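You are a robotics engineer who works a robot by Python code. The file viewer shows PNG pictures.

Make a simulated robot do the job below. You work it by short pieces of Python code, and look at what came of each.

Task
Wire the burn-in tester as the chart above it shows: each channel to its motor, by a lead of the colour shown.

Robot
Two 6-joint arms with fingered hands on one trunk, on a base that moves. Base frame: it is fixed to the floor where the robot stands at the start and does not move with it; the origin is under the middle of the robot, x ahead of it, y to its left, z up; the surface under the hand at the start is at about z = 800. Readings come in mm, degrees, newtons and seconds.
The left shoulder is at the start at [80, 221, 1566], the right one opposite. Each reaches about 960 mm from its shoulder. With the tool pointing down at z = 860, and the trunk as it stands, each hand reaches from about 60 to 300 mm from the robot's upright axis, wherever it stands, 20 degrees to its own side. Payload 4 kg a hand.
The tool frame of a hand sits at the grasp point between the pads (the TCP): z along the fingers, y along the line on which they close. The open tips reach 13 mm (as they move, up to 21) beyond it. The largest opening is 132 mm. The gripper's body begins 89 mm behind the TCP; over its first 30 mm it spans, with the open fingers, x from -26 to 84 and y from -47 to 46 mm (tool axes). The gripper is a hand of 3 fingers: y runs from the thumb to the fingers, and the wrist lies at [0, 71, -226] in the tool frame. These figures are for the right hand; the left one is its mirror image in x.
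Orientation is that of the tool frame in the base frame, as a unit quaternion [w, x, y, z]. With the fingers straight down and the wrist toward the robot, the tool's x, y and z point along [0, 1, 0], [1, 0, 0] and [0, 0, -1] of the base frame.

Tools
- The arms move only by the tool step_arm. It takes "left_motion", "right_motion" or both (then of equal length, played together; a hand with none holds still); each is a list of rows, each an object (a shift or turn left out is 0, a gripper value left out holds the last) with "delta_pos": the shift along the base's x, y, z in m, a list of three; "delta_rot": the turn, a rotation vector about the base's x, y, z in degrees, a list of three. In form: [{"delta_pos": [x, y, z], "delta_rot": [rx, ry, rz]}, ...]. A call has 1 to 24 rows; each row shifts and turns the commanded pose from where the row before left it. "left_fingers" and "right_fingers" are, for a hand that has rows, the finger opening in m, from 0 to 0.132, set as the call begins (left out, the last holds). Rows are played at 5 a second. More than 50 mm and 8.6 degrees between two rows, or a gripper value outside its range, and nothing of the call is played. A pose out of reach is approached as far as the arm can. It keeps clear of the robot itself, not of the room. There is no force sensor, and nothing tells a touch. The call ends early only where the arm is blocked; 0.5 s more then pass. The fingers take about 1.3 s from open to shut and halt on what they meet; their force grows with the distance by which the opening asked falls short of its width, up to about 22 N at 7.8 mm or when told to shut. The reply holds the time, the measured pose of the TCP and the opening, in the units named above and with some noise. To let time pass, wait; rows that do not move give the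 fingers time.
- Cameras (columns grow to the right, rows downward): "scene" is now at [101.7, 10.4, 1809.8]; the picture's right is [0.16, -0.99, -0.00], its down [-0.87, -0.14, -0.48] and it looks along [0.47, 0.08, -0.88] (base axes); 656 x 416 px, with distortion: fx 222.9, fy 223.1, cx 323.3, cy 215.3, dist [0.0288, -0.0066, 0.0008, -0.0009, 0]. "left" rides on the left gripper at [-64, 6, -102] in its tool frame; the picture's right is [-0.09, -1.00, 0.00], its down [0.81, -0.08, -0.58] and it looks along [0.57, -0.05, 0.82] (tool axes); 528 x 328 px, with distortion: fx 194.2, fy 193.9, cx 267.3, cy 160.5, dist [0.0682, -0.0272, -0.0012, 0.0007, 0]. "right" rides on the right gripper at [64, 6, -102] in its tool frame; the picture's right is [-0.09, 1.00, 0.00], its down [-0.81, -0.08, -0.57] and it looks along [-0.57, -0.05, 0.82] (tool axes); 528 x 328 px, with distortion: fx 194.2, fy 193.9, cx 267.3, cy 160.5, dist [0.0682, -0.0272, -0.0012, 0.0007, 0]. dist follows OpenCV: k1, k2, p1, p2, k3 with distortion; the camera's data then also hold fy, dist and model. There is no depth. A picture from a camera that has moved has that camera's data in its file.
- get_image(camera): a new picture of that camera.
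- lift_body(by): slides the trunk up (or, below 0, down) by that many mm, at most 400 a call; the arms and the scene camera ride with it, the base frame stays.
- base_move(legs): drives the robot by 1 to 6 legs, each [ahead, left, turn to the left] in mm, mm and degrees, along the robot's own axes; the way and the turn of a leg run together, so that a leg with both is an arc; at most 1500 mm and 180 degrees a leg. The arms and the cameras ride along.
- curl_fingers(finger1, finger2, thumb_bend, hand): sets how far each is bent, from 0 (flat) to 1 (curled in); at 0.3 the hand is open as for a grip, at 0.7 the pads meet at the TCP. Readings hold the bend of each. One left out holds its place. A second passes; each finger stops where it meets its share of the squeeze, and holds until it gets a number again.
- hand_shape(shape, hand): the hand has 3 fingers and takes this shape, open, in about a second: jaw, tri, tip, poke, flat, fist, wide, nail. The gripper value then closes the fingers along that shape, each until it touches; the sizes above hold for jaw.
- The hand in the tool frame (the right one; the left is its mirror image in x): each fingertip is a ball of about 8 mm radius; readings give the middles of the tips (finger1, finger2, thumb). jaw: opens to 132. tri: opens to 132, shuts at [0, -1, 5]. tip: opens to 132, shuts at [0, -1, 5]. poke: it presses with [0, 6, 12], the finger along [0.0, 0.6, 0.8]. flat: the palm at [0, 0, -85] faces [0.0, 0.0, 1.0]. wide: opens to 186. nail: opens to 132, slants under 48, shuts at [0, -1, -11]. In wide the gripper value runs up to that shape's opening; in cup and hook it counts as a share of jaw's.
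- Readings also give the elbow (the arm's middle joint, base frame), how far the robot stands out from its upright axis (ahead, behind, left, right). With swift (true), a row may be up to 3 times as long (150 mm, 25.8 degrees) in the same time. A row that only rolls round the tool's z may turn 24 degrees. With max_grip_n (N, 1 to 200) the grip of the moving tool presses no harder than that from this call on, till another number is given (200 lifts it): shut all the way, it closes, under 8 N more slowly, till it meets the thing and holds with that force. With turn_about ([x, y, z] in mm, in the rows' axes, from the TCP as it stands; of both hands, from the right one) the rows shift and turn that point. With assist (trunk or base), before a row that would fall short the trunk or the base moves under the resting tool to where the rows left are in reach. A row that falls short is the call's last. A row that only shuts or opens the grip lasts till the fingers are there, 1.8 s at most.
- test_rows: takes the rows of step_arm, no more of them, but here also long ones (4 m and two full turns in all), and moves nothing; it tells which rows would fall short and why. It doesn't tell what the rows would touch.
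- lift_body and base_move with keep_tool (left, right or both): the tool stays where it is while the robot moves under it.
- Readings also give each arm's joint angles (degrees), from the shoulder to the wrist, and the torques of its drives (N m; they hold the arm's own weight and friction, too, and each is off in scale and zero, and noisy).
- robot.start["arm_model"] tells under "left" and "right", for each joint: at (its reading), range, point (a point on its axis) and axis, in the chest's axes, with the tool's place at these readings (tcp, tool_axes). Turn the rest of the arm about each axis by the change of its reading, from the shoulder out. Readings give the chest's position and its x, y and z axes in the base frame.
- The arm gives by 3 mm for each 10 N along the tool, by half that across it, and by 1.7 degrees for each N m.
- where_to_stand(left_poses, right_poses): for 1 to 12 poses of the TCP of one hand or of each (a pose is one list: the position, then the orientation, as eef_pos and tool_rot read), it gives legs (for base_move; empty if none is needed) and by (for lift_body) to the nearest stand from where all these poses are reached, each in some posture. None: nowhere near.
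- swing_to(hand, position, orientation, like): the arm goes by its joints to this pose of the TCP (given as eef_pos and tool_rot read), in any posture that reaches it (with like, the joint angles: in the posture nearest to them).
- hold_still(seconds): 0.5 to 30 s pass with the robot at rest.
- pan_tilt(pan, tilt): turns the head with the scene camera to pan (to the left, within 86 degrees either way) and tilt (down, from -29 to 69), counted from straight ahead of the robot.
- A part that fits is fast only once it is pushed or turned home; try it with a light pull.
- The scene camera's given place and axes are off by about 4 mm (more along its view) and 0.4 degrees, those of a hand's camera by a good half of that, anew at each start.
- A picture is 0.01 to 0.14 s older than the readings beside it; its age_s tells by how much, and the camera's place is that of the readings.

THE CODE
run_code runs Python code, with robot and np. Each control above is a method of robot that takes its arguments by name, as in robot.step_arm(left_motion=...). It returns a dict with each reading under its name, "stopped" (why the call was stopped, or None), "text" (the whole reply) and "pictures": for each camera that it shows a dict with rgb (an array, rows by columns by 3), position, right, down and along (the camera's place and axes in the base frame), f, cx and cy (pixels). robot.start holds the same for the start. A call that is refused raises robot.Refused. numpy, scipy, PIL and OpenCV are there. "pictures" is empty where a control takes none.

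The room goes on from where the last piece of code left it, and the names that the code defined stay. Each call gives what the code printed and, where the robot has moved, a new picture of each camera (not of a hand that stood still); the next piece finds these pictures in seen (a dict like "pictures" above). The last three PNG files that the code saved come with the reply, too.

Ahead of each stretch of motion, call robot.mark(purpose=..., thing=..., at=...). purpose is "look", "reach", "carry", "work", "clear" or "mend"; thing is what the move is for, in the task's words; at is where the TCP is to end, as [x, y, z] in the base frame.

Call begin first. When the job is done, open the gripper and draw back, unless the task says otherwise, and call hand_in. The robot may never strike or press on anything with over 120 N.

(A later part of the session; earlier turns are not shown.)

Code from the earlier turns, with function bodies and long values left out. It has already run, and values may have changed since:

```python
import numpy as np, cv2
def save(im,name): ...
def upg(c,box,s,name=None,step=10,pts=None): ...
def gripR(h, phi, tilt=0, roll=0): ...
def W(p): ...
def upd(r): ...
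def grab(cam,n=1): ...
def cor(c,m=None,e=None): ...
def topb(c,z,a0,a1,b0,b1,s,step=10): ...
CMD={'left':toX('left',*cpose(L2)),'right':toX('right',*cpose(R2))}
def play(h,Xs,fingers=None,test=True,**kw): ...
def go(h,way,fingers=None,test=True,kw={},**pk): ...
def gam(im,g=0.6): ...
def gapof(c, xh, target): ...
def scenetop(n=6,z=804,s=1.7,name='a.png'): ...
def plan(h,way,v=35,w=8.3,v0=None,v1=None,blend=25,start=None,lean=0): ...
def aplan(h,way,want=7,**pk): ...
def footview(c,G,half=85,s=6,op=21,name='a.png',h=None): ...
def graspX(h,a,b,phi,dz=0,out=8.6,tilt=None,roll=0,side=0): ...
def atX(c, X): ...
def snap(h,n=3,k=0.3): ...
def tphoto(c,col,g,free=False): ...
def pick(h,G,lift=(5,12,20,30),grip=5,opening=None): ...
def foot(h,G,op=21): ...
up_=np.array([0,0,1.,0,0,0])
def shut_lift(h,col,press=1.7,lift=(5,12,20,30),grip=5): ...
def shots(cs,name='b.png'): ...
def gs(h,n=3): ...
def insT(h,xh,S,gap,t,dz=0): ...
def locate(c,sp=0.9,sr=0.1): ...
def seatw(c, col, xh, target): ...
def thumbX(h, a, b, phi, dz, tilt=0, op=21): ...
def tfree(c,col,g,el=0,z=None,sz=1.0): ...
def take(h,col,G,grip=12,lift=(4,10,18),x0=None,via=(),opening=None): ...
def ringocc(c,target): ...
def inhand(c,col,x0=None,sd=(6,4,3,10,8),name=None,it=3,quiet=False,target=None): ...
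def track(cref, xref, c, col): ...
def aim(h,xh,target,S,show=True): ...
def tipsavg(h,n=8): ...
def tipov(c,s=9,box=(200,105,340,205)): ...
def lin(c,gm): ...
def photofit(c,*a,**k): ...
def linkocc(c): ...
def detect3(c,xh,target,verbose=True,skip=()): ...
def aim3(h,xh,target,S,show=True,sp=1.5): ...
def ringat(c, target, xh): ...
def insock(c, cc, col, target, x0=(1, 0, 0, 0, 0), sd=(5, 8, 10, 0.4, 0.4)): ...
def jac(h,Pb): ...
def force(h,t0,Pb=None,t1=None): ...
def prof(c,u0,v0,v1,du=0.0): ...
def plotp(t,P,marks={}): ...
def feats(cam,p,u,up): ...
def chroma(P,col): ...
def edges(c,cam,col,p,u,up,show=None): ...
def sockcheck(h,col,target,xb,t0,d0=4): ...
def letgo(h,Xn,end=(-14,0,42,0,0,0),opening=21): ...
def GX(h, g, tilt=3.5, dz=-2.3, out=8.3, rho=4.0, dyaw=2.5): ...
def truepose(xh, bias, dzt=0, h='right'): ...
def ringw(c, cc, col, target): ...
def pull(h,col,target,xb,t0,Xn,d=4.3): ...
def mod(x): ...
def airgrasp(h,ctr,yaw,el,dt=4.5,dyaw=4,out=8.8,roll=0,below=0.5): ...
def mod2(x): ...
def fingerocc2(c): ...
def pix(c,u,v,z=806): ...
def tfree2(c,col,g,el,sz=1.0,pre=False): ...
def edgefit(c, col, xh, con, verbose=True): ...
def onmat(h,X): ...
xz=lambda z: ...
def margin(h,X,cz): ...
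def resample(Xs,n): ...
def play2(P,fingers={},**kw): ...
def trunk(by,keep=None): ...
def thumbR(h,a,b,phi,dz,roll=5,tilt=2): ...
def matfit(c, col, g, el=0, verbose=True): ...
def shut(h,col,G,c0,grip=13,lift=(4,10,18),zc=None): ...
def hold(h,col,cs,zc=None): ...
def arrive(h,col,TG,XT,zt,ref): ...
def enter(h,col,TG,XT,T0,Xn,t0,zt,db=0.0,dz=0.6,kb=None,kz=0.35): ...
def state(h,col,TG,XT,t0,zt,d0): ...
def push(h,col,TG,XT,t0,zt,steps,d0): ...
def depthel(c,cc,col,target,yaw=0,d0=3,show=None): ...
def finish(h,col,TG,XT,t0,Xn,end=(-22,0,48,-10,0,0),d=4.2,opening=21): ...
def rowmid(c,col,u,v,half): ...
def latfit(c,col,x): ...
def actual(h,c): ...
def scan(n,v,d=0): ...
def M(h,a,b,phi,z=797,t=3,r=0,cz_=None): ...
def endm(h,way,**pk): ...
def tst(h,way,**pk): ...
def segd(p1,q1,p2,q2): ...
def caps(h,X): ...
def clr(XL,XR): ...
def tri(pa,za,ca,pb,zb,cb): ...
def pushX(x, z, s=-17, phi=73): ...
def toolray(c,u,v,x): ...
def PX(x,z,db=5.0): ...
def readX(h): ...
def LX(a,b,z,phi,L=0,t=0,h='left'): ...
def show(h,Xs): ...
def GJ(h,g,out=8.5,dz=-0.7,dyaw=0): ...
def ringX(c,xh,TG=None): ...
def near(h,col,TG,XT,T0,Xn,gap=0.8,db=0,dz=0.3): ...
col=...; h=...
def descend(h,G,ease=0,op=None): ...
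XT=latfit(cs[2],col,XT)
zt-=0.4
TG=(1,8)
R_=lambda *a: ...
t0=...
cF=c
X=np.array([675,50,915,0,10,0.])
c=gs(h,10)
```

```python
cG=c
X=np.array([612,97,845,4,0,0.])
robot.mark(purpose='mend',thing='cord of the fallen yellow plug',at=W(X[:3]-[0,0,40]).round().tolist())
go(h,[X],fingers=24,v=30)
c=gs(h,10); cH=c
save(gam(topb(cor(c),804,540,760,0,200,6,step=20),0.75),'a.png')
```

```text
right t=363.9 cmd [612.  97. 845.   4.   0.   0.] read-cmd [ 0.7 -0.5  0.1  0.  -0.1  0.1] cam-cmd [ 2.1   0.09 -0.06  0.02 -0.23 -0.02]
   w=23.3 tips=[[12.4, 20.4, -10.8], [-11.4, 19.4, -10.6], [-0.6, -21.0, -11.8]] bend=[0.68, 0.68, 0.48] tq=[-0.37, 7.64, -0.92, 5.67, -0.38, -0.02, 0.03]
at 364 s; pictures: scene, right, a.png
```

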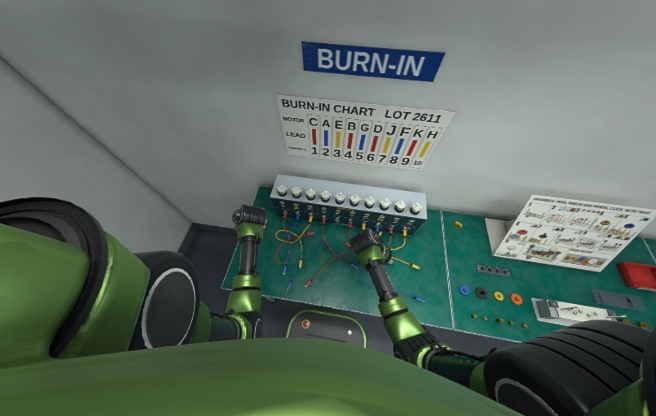

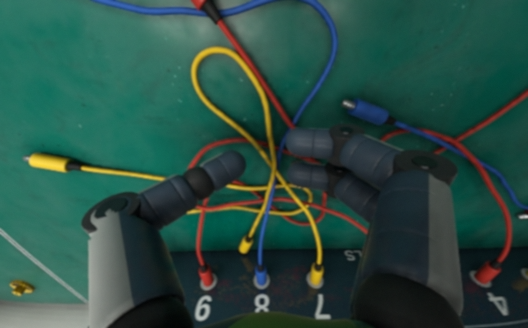

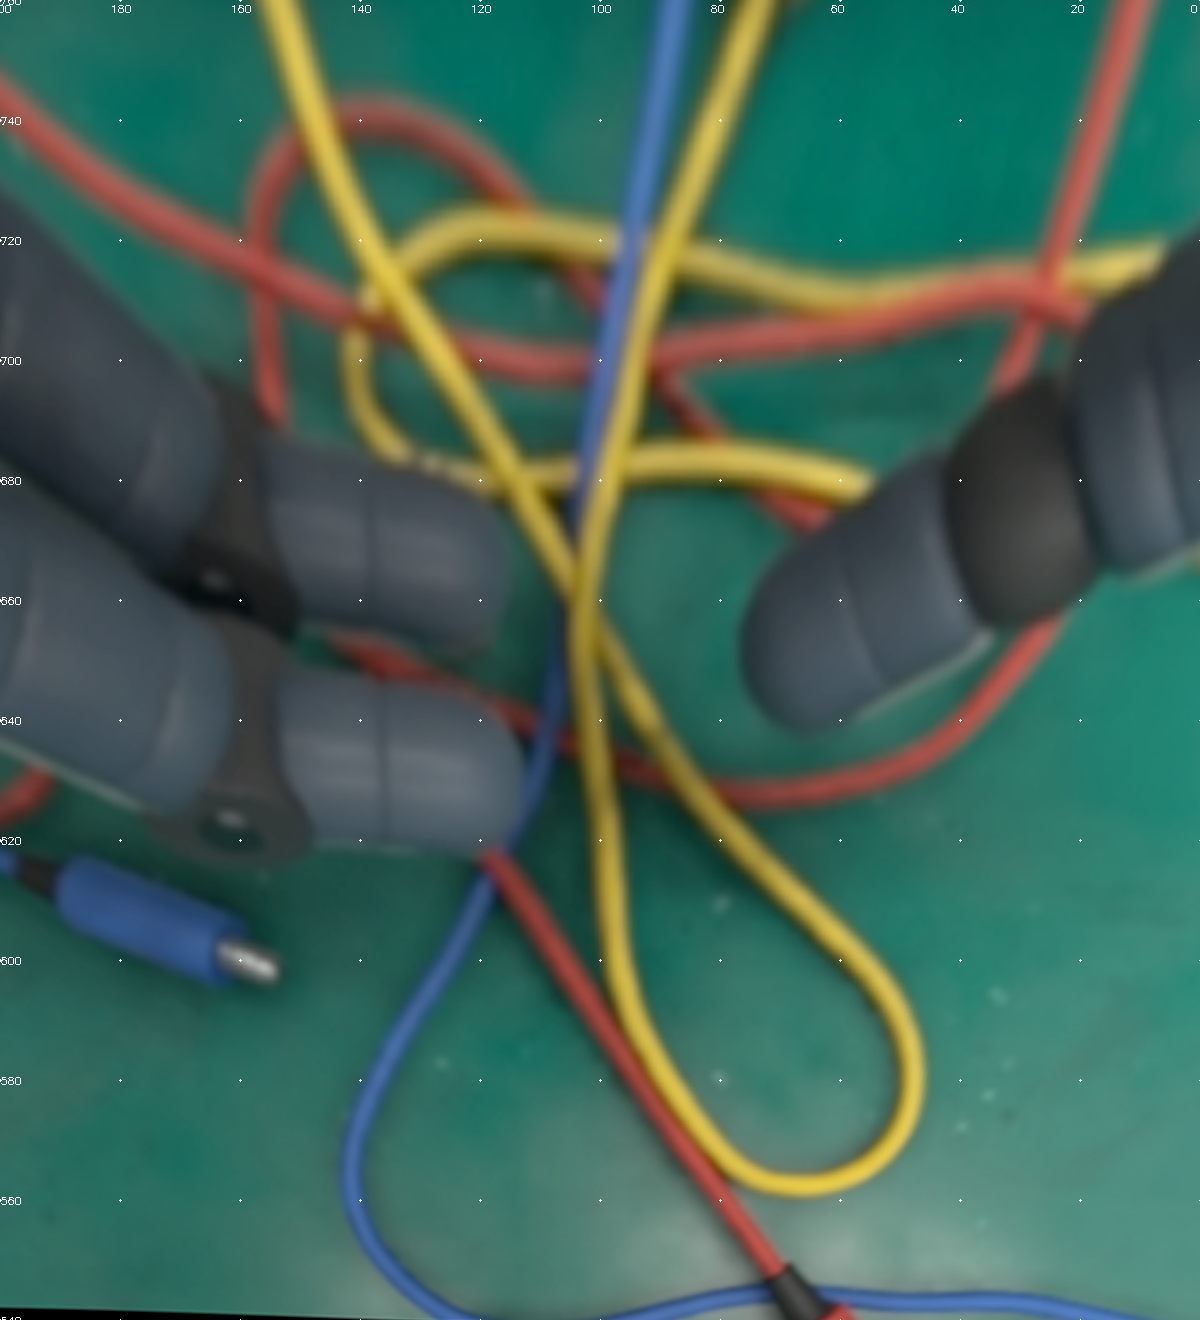

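```python
def tipX(h,p,phi,tilt,roll,zt_=-11.8): return np.r_[np.array(p,float)-gripR(h,phi,tilt,roll)@np.array([0,-0.5,zt_]),phi,tilt,roll]
GC=tipX(h,[622,99.8,810.3],5,10,10); print(GC)
go(h,[GC+up_*13],fingers=7,v=15)
c=gs(h,8); upg(c,(190,90,350,230),7,'a.png'); print([ (actual(h,c)[:3]+gripR(h,*actual(h,c)[3:])@np.array(t)).round(1) for t in c['tips']])
save(gam(topb(cor(c),809,570,690,40,160,9,step=10),0.75),'b.png')
```

```text
[623.82 102.48 798.94   5.    10.    10.  ]
right t=365.4 cmd [623.8 102.5 811.9   5.   10.   10. ] read-cmd [-0.4 -0.4  1.3 -0.1 -0.   0.3] cam-cmd [-0.19  0.68  0.11  0.07 -0.11  0.13]
   w=7.0 tips=[[12.0, 11.7, -10.7], [-12.6, 11.3, -11.1], [0.0, -11.6, -11.7]] bend=[0.73, 0.73, 0.56] tq=[-0.48, 5.07, -0.85, 6.52, -0.39, 0.08, 0.09]
[array([609.1, 111.9, 822.9]), array([633.3, 112.9, 827.3]), array([622.8,  89.6, 821.8])]
at 365 s; pictures: scene, right, a.png, b.png
```

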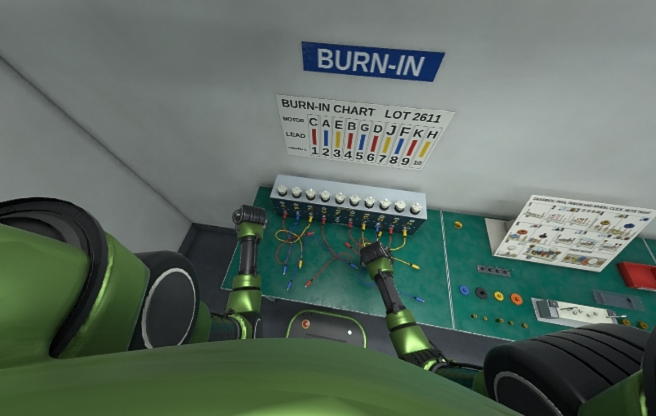

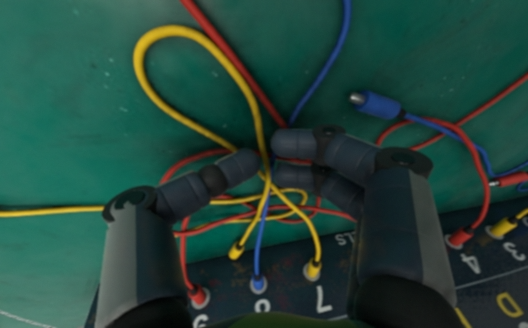

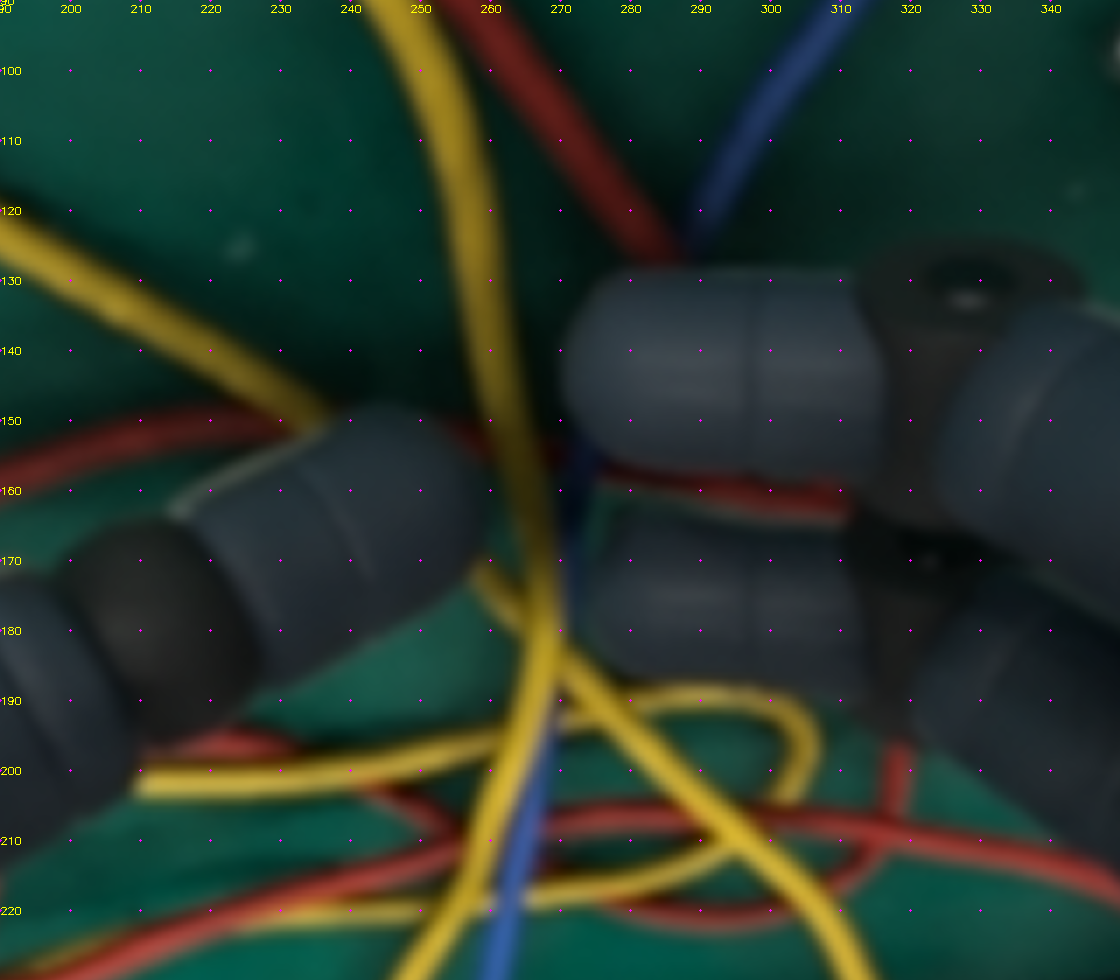

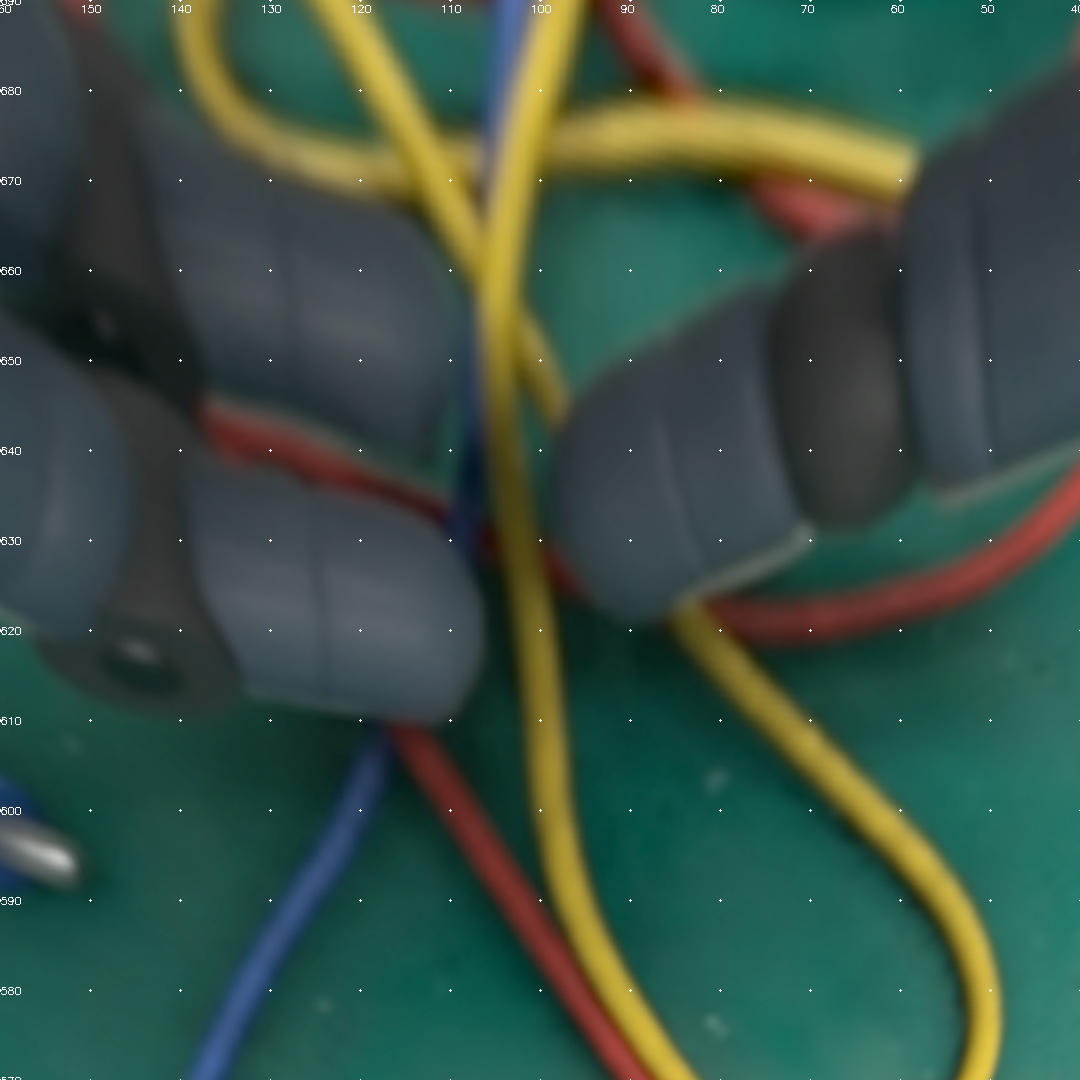

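```python
GC=GC+[0,0.3,0,2,0,0]
play(h,[CMD[h],GC+up_*7,GC+up_*2.5,GC],test=False)
c0=gs(h,4)
upd(robot.step_arm(right_motion=[{'delta_pos':[0,0,0]}],right_fingers=0.0,max_grip_n=8))
play(h,[GC,GC+[1,0,6,0,0,0],GC+[3,-1,15,0,0,0],GC+[7,-2,27,0,0,0]],test=False)
c=gs(h,4); save(np.hstack([gam(upg(q,(200,80,340,240),5,step=0),0.7) for q in (c0,c)]),'a.png')
```

```text
right t=366.2 cmd [623.8 102.8 798.9   7.   10.   10. ] read-cmd [ 0.6 -0.1  3.2  0.   0.   0. ] cam-cmd [1.06 0.28 3.93 0.06 0.05 0.12]
   w=6.9 tips=[[12.1, 10.6, -11.4], [-12.6, 11.3, -11.1], [0.2, -12.5, -13.1]] bend=[0.73, 0.73, 0.55] tq=[-1.18, 5.27, -0.8, 4.45, 0.05, 0.33, 0.11]
right t=368.7 cmd [630.8 100.8 825.9   7.   10.   10. ] read-cmd [ 0.6 -0.3  1.2  0.  -0.1  0.1] cam-cmd [ 0.04  0.31  0.03  0.01 -0.17  0.18]
   w=0.0 tips=[[12.8, 5.5, -10.0], [-12.1, 4.9, -9.8], [0.3, -7.0, -11.9]] bend=[0.76, 0.76, 0.6] tq=[-0.93, 6.51, -0.76, 6.49, -0.4, 0.03, 0.04]
at 369 s; pictures: scene, right, a.png
```

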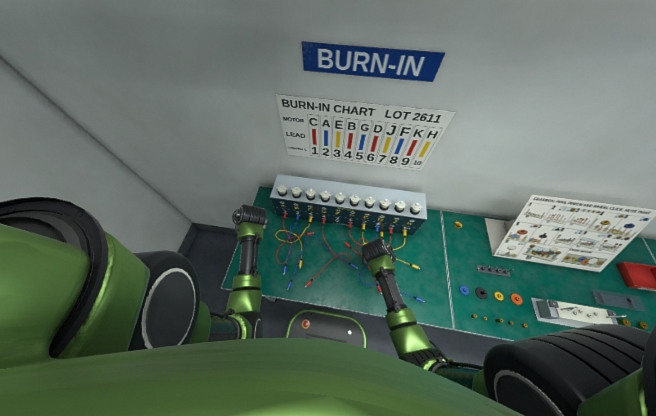

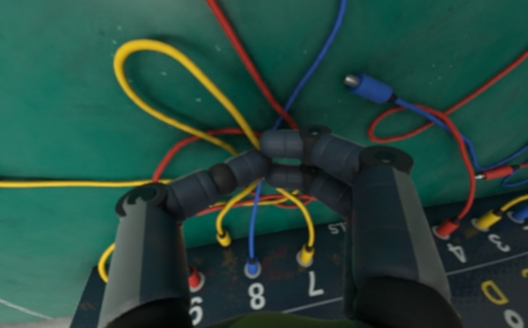

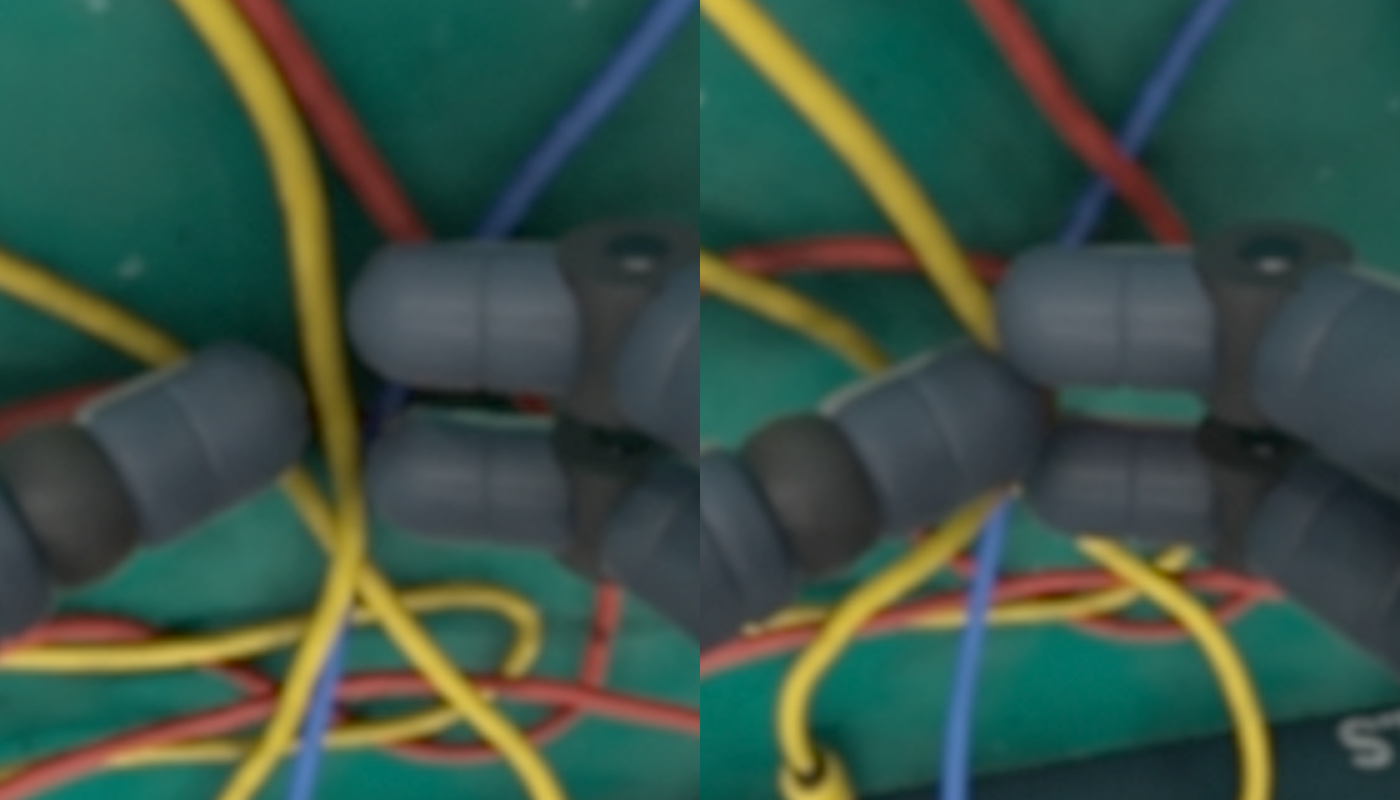

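```python
robot.mark(purpose='mend',thing='fallen yellow plug, lifted out by its cord',at=W([690,78,985]).round().tolist())
Xs=plan(h,[[660,92,895,8,4,5],[692,80,955,10,0,0],[690,78,985,12,0,0]],v=22,v0=14,v1=9)
if show(h,Xs):
    play(h,Xs); c=gs(h,4); cs_=scenetop(name='c.png')
```

```text
9 rows, margins [34, 30, 26, 22, 19, 16, 13, 11, 10, 9] err 0.0
right t=371.1 cmd [690.  78. 985.  12.   0.   0.] read-cmd [ 0.1 -0.5  1.1  0.1 -0.1  0.1] cam-cmd [ 0.12  0.38  1.97  0.11 -0.16  0.1 ]
   w=0.0 tips=[[12.8, 5.5, -10.0], [-12.1, 4.9, -9.8], [-0.7, -6.4, -11.7]] bend=[0.76, 0.76, 0.6] tq=[-0.84, 9.6, -0.73, 6.57, -0.48, 0.15, 0.0]
at 372 s; pictures: scene, right, c.png
```

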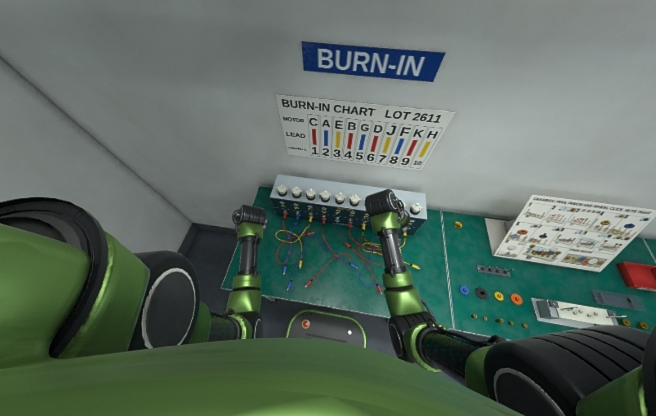

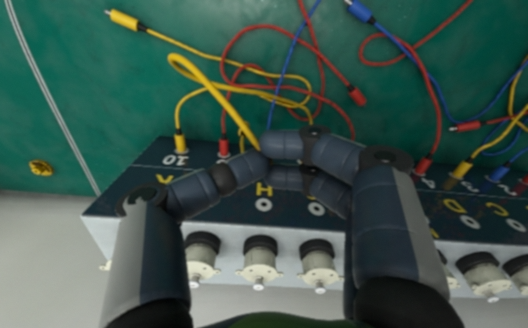

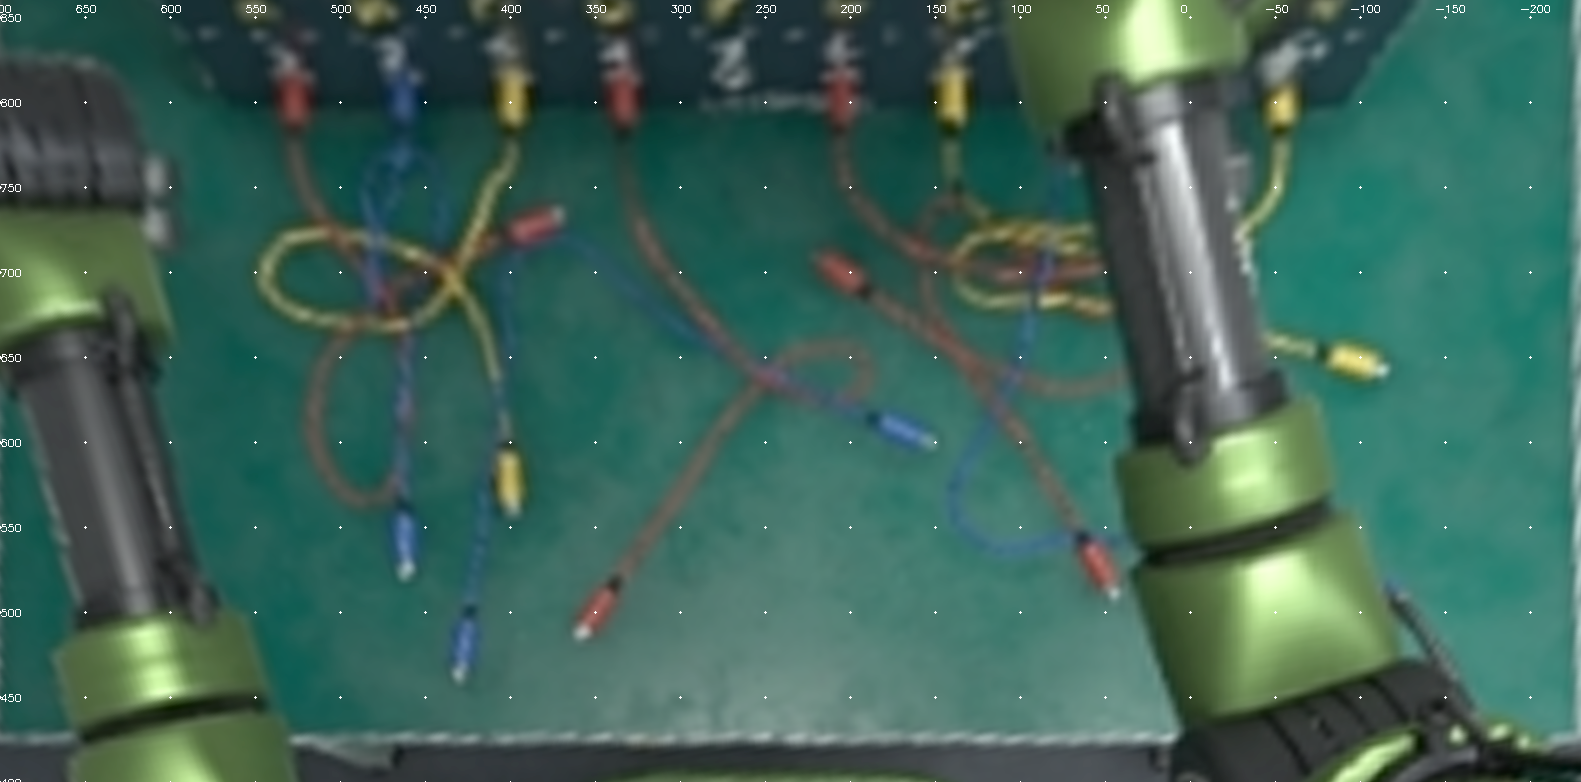

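```python
robot.mark(purpose='mend',thing='fallen yellow plug, to the free mat',at=W([522,112,835]).round().tolist())
Xs=plan(h,[R_(618,105,992,42,10),R_(530,215,985,85,0),R_(526,222,950,90,0),R_(520,168,888,95,0),R_(520,115,838,97,0)],v=26,v0=12,v1=10)
if show(h,Xs):
    play(h,Xs); c=gs(h,4); cs_=scenetop(name='c.png')
```

```text
18 rows, margins [9, 12, 17, 22, 27, 24, 24, 23, 23, 23, 25, 28, 30, 32, 34, 36, 32, 28, 25] err 0.0
right t=376.5 cmd [520. 115. 838.  97.   0.   0.] read-cmd [ 0.2 -0.4  1.9 -0.3  0.  -0.2] cam-cmd [ 0.25  0.96  1.53 -0.23  0.02 -0.08]
   w=0.0 tips=[[12.4, 5.2, -11.1], [-12.1, 4.9, -9.8], [-0.7, -6.4, -11.7]] bend=[0.76, 0.76, 0.6] tq=[-1.15, -0.85, -0.81, 6.31, -0.25, 0.51, 0.09]
at 377 s; pictures: scene, right, c.png
```

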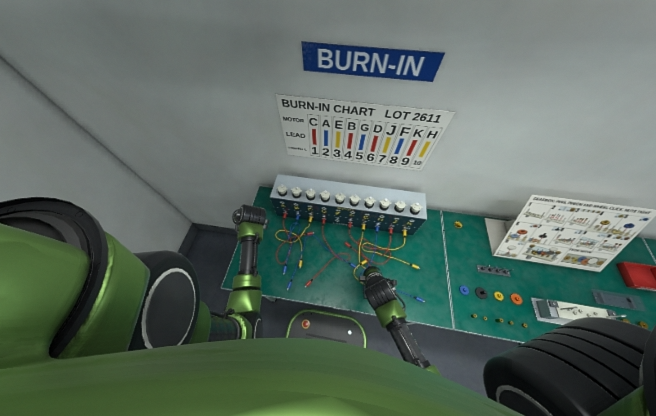

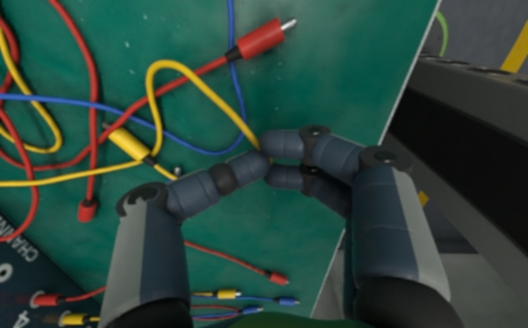

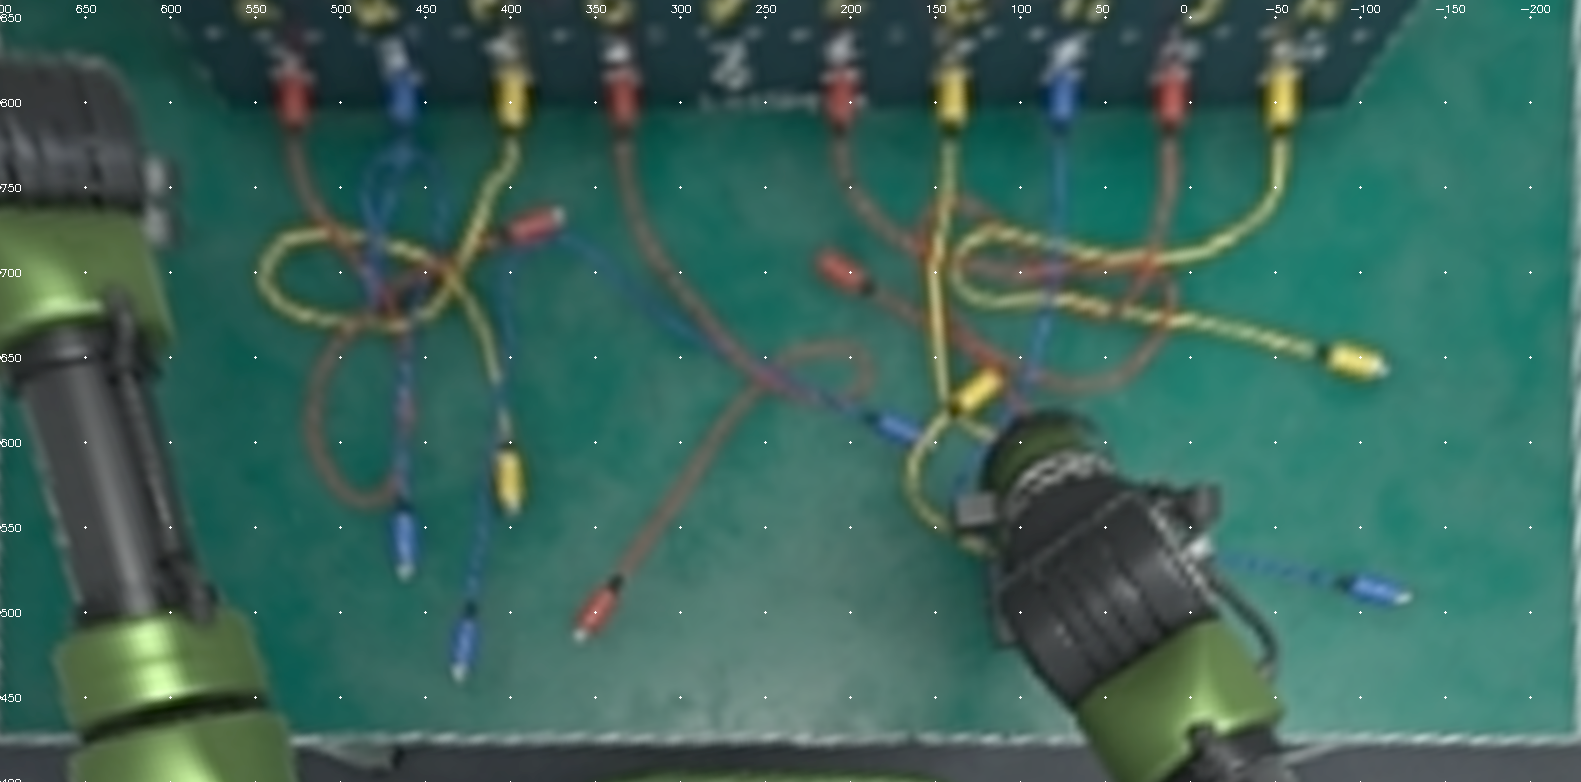

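```python
c=gs(h,12); upg(c,(70,40,280,230),6,'a.png')
save(gam(topb(cor(c),808,530,700,40,220,6,step=20),0.75),'b.png')
cs_=grab('scene',20); save(gam(topb(cor(cs_),808,530,700,40,220,6,step=20),0.75),'c.png')
```

```text
right t=376.5 cmd [520. 115. 838.  97.   0.   0.] read-cmd [ 0.2 -0.4  1.9 -0.3  0.  -0.2] cam-cmd [ 0.22  0.97  1.53 -0.23  0.02 -0.08]
   w=0.0 tips=[[12.4, 5.2, -11.1], [-12.1, 4.9, -9.8], [-0.7, -6.4, -11.7]] bend=[0.76, 0.76, 0.6] tq=[-1.15, -0.85, -0.81, 6.31, -0.25, 0.51, 0.09]
at 377 s; pictures: a.png, b.png, c.png
```

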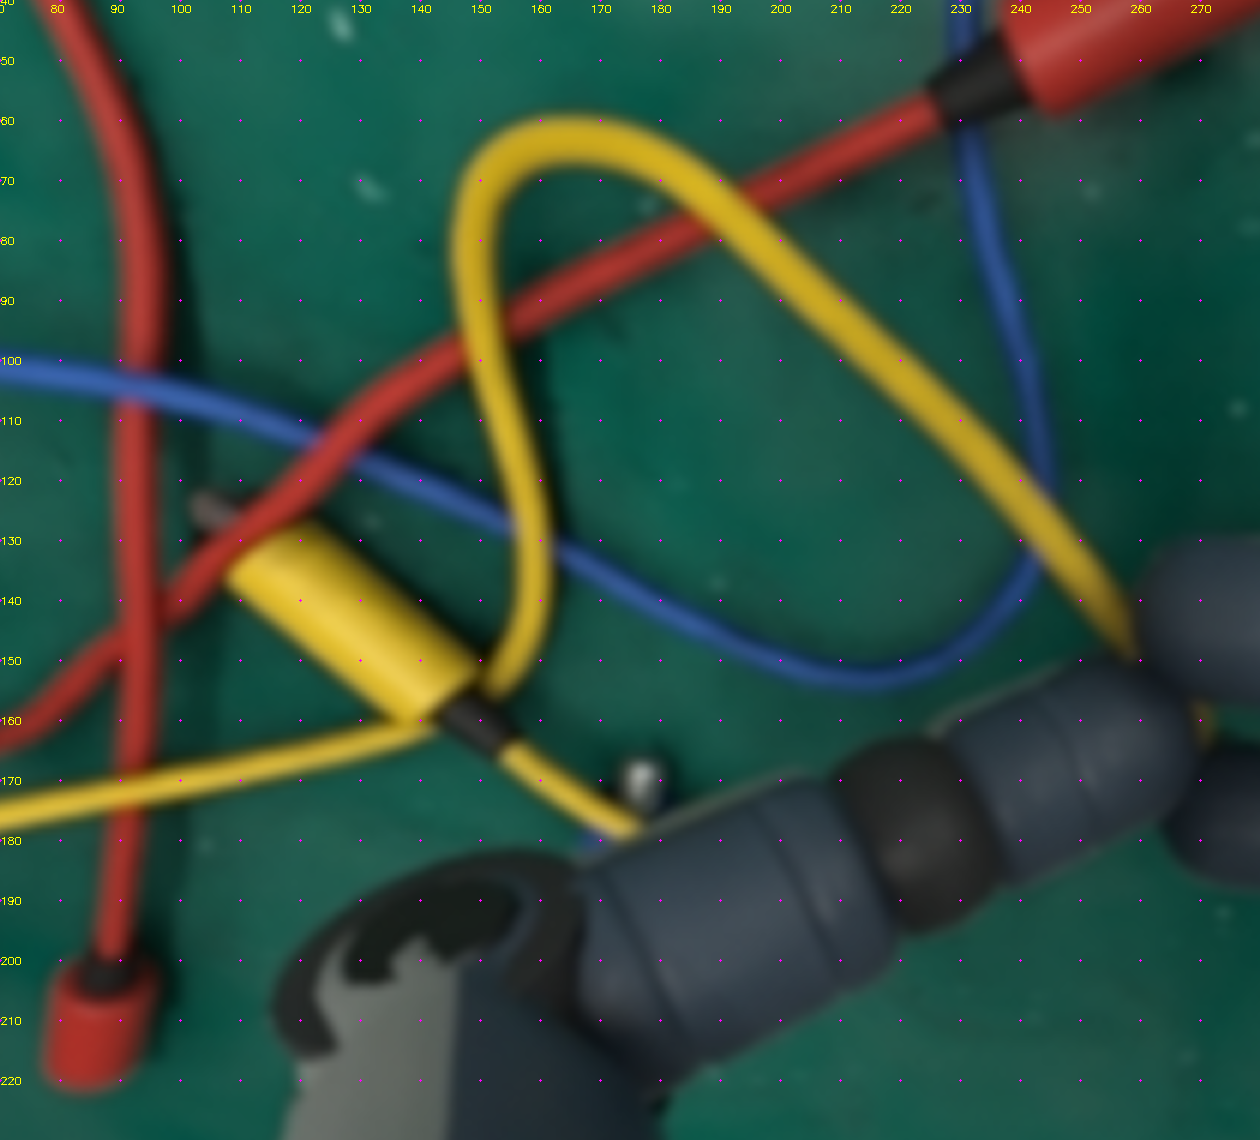

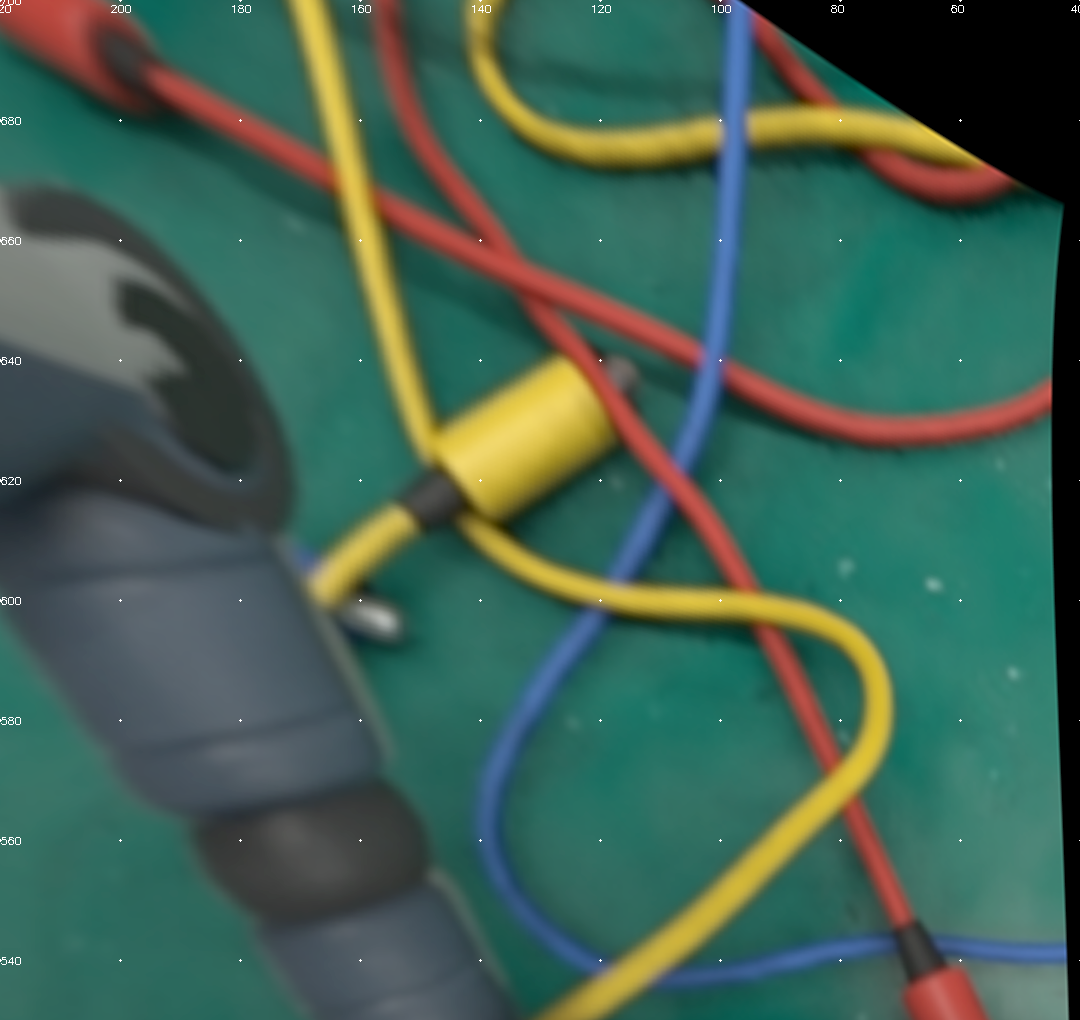

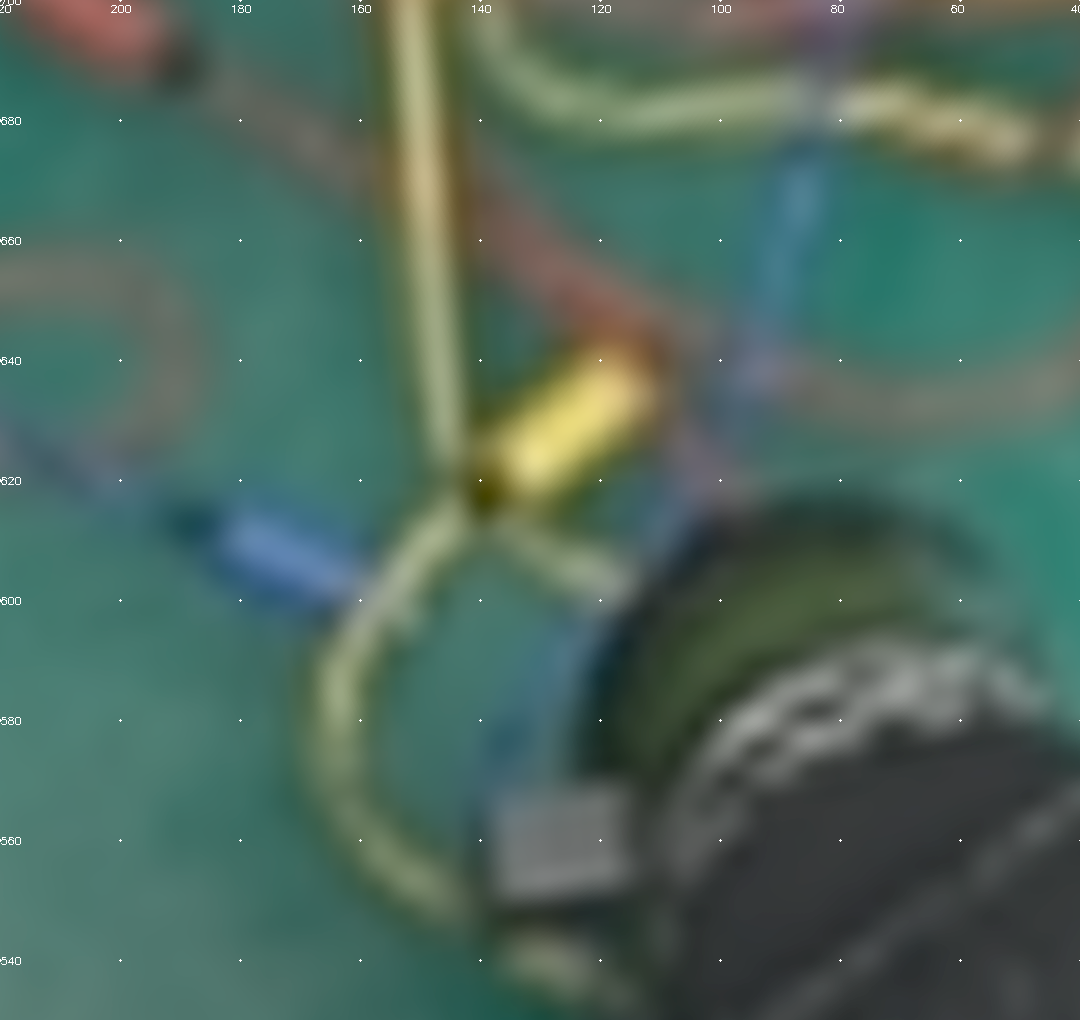

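```python
robot.mark(purpose='mend',thing='fallen yellow plug, over its own strand',at=W([650,235,1030]).round().tolist())
Xs=plan(h,[[565,135,905,97,0,0],[640,135,990,97,0,0],[668,160,1035,97,0,0],[650,235,1030,100,0,0]],v=28,v0=14,v1=10)
if show(h,Xs):
    play(h,Xs); c=gs(h,6); cs_=scenetop(name='c.png'); upg(c,(100,40,400,300),4,'a.png')
```

```text
13 rows, margins [24, 23, 20, 18, 15, 12, 9, 7, 6, 7, 9, 12, 14, 15] err 0.0
right t=380.0 cmd [ 650.  235. 1030.  100.    0.    0.] read-cmd [ 0.8  0.3  1.1 -0.2  0.1  0.1] cam-cmd [ 0.54 -0.29  0.42  0.03  0.11  0.04]
   w=0.0 tips=[[12.4, 5.2, -11.1], [-12.1, 4.9, -9.8], [-0.7, -6.4, -11.7]] bend=[0.76, 0.76, 0.6] tq=[-0.96, 8.6, -0.89, 7.01, -0.1, 0.56, 0.08]
at 381 s; pictures: scene, right, c.png, a.png
```

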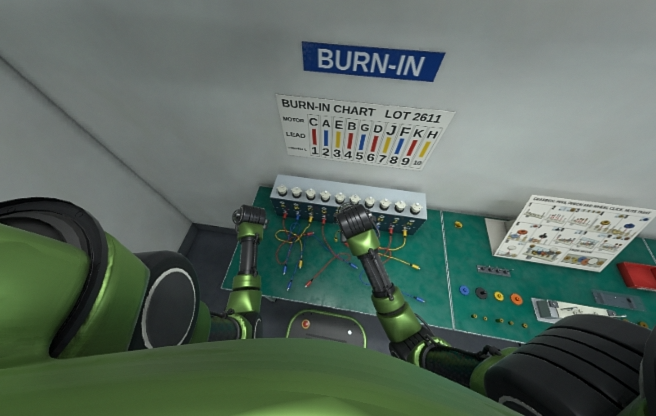

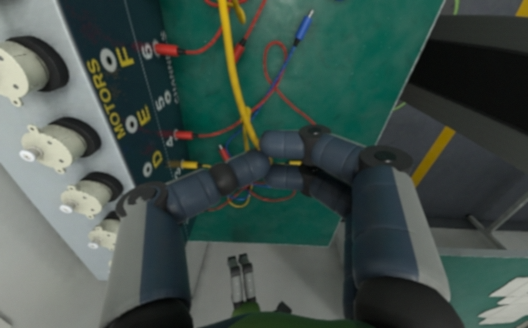

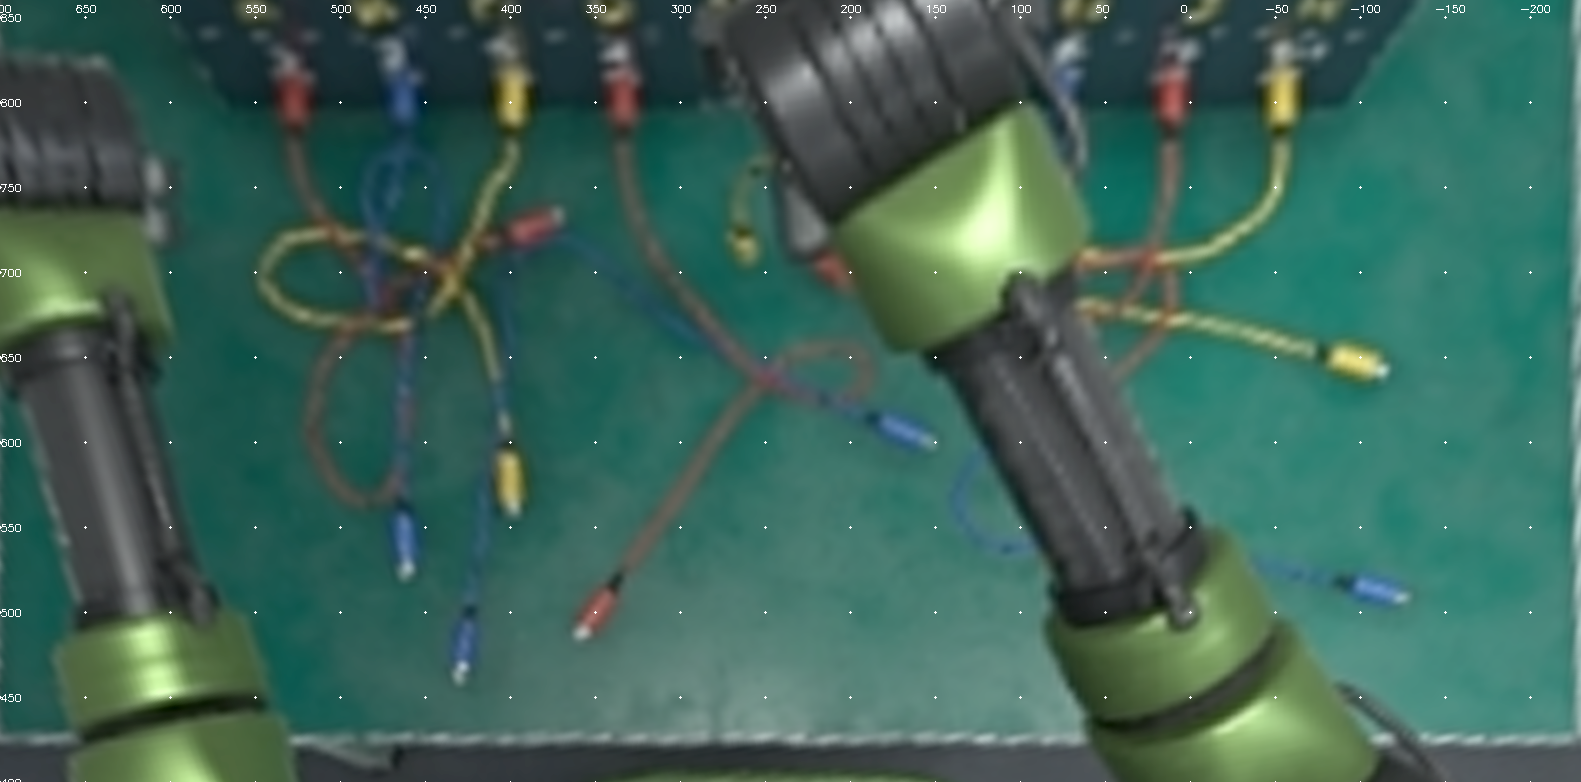

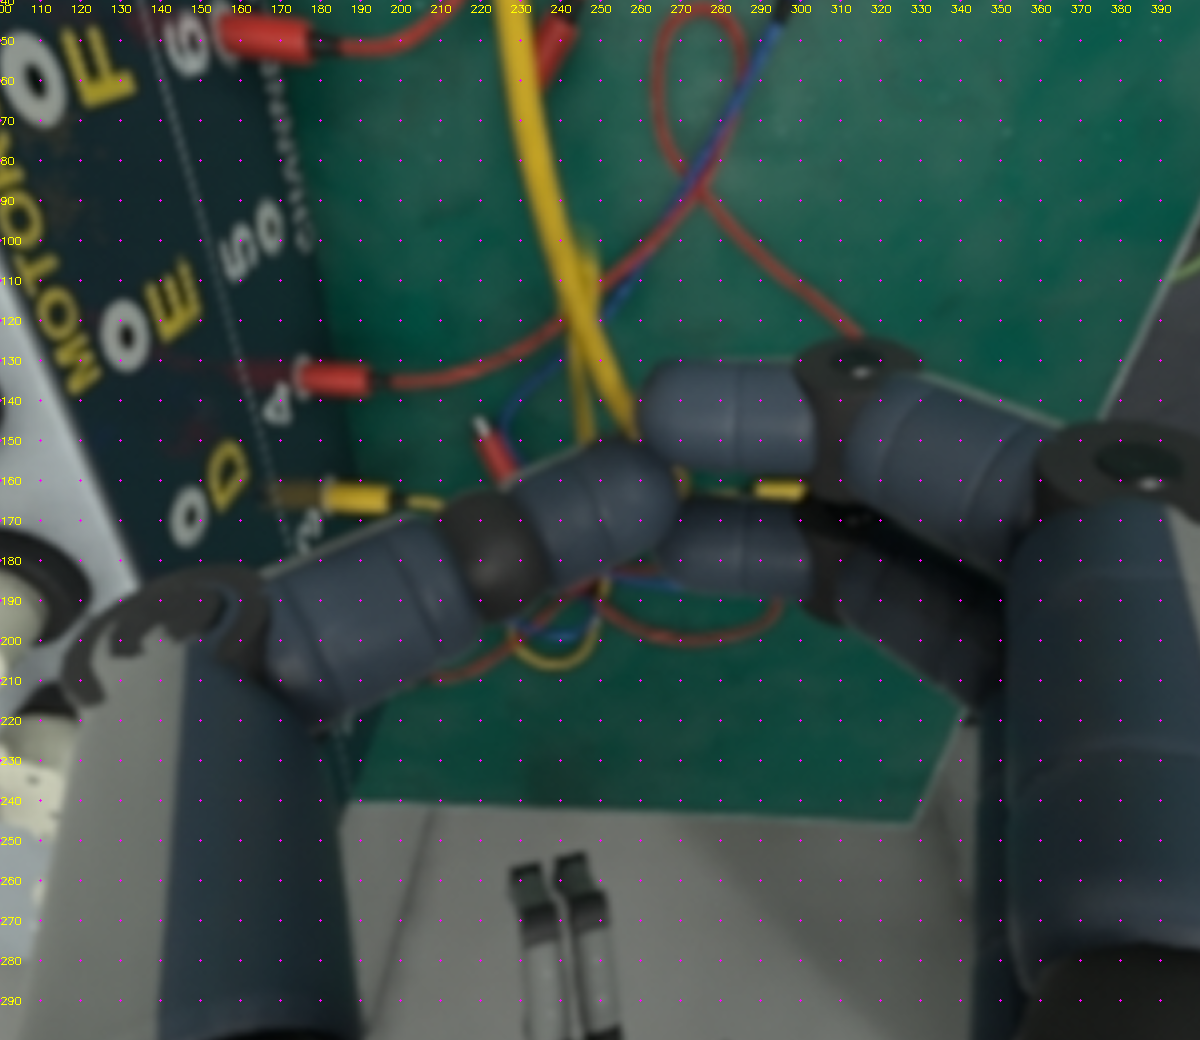

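```python
robot.mark(purpose='mend',thing='fallen yellow plug, to the free mat',at=W([512,122,835]).round().tolist())
Xs=plan(h,[[560,232,1005,103,0,0],[520,222,975,105,0,0],[518,215,945,105,0,0],[514,168,885,105,0,0],[512,122,835,105,0,0]],v=22,v0=10,v1=10,blend=15)
if show(h,Xs):
    play(h,Xs); c=gs(h,4); cs_=scenetop(name='c.png')
```

```text
16 rows, margins [15, 16, 17, 19, 21, 23, 23, 23, 25, 27, 28, 27, 26, 23, 20, 16, 14] err 0.0
right t=385.1 cmd [512. 122. 835. 105.   0.   0.] read-cmd [ 0.7 -0.5  1.3 -0.3 -0.1  0.4] cam-cmd [ 0.23  1.32  1.56 -0.23 -0.25  0.13]
   w=0.0 tips=[[12.4, 5.2, -11.1], [-11.8, 4.7, -10.7], [-0.7, -6.4, -11.7]] bend=[0.76, 0.76, 0.6] tq=[-0.86, -0.84, -0.83, 6.59, -0.21, 0.54, 0.08]
at 388 s; pictures: scene, right, c.png
```

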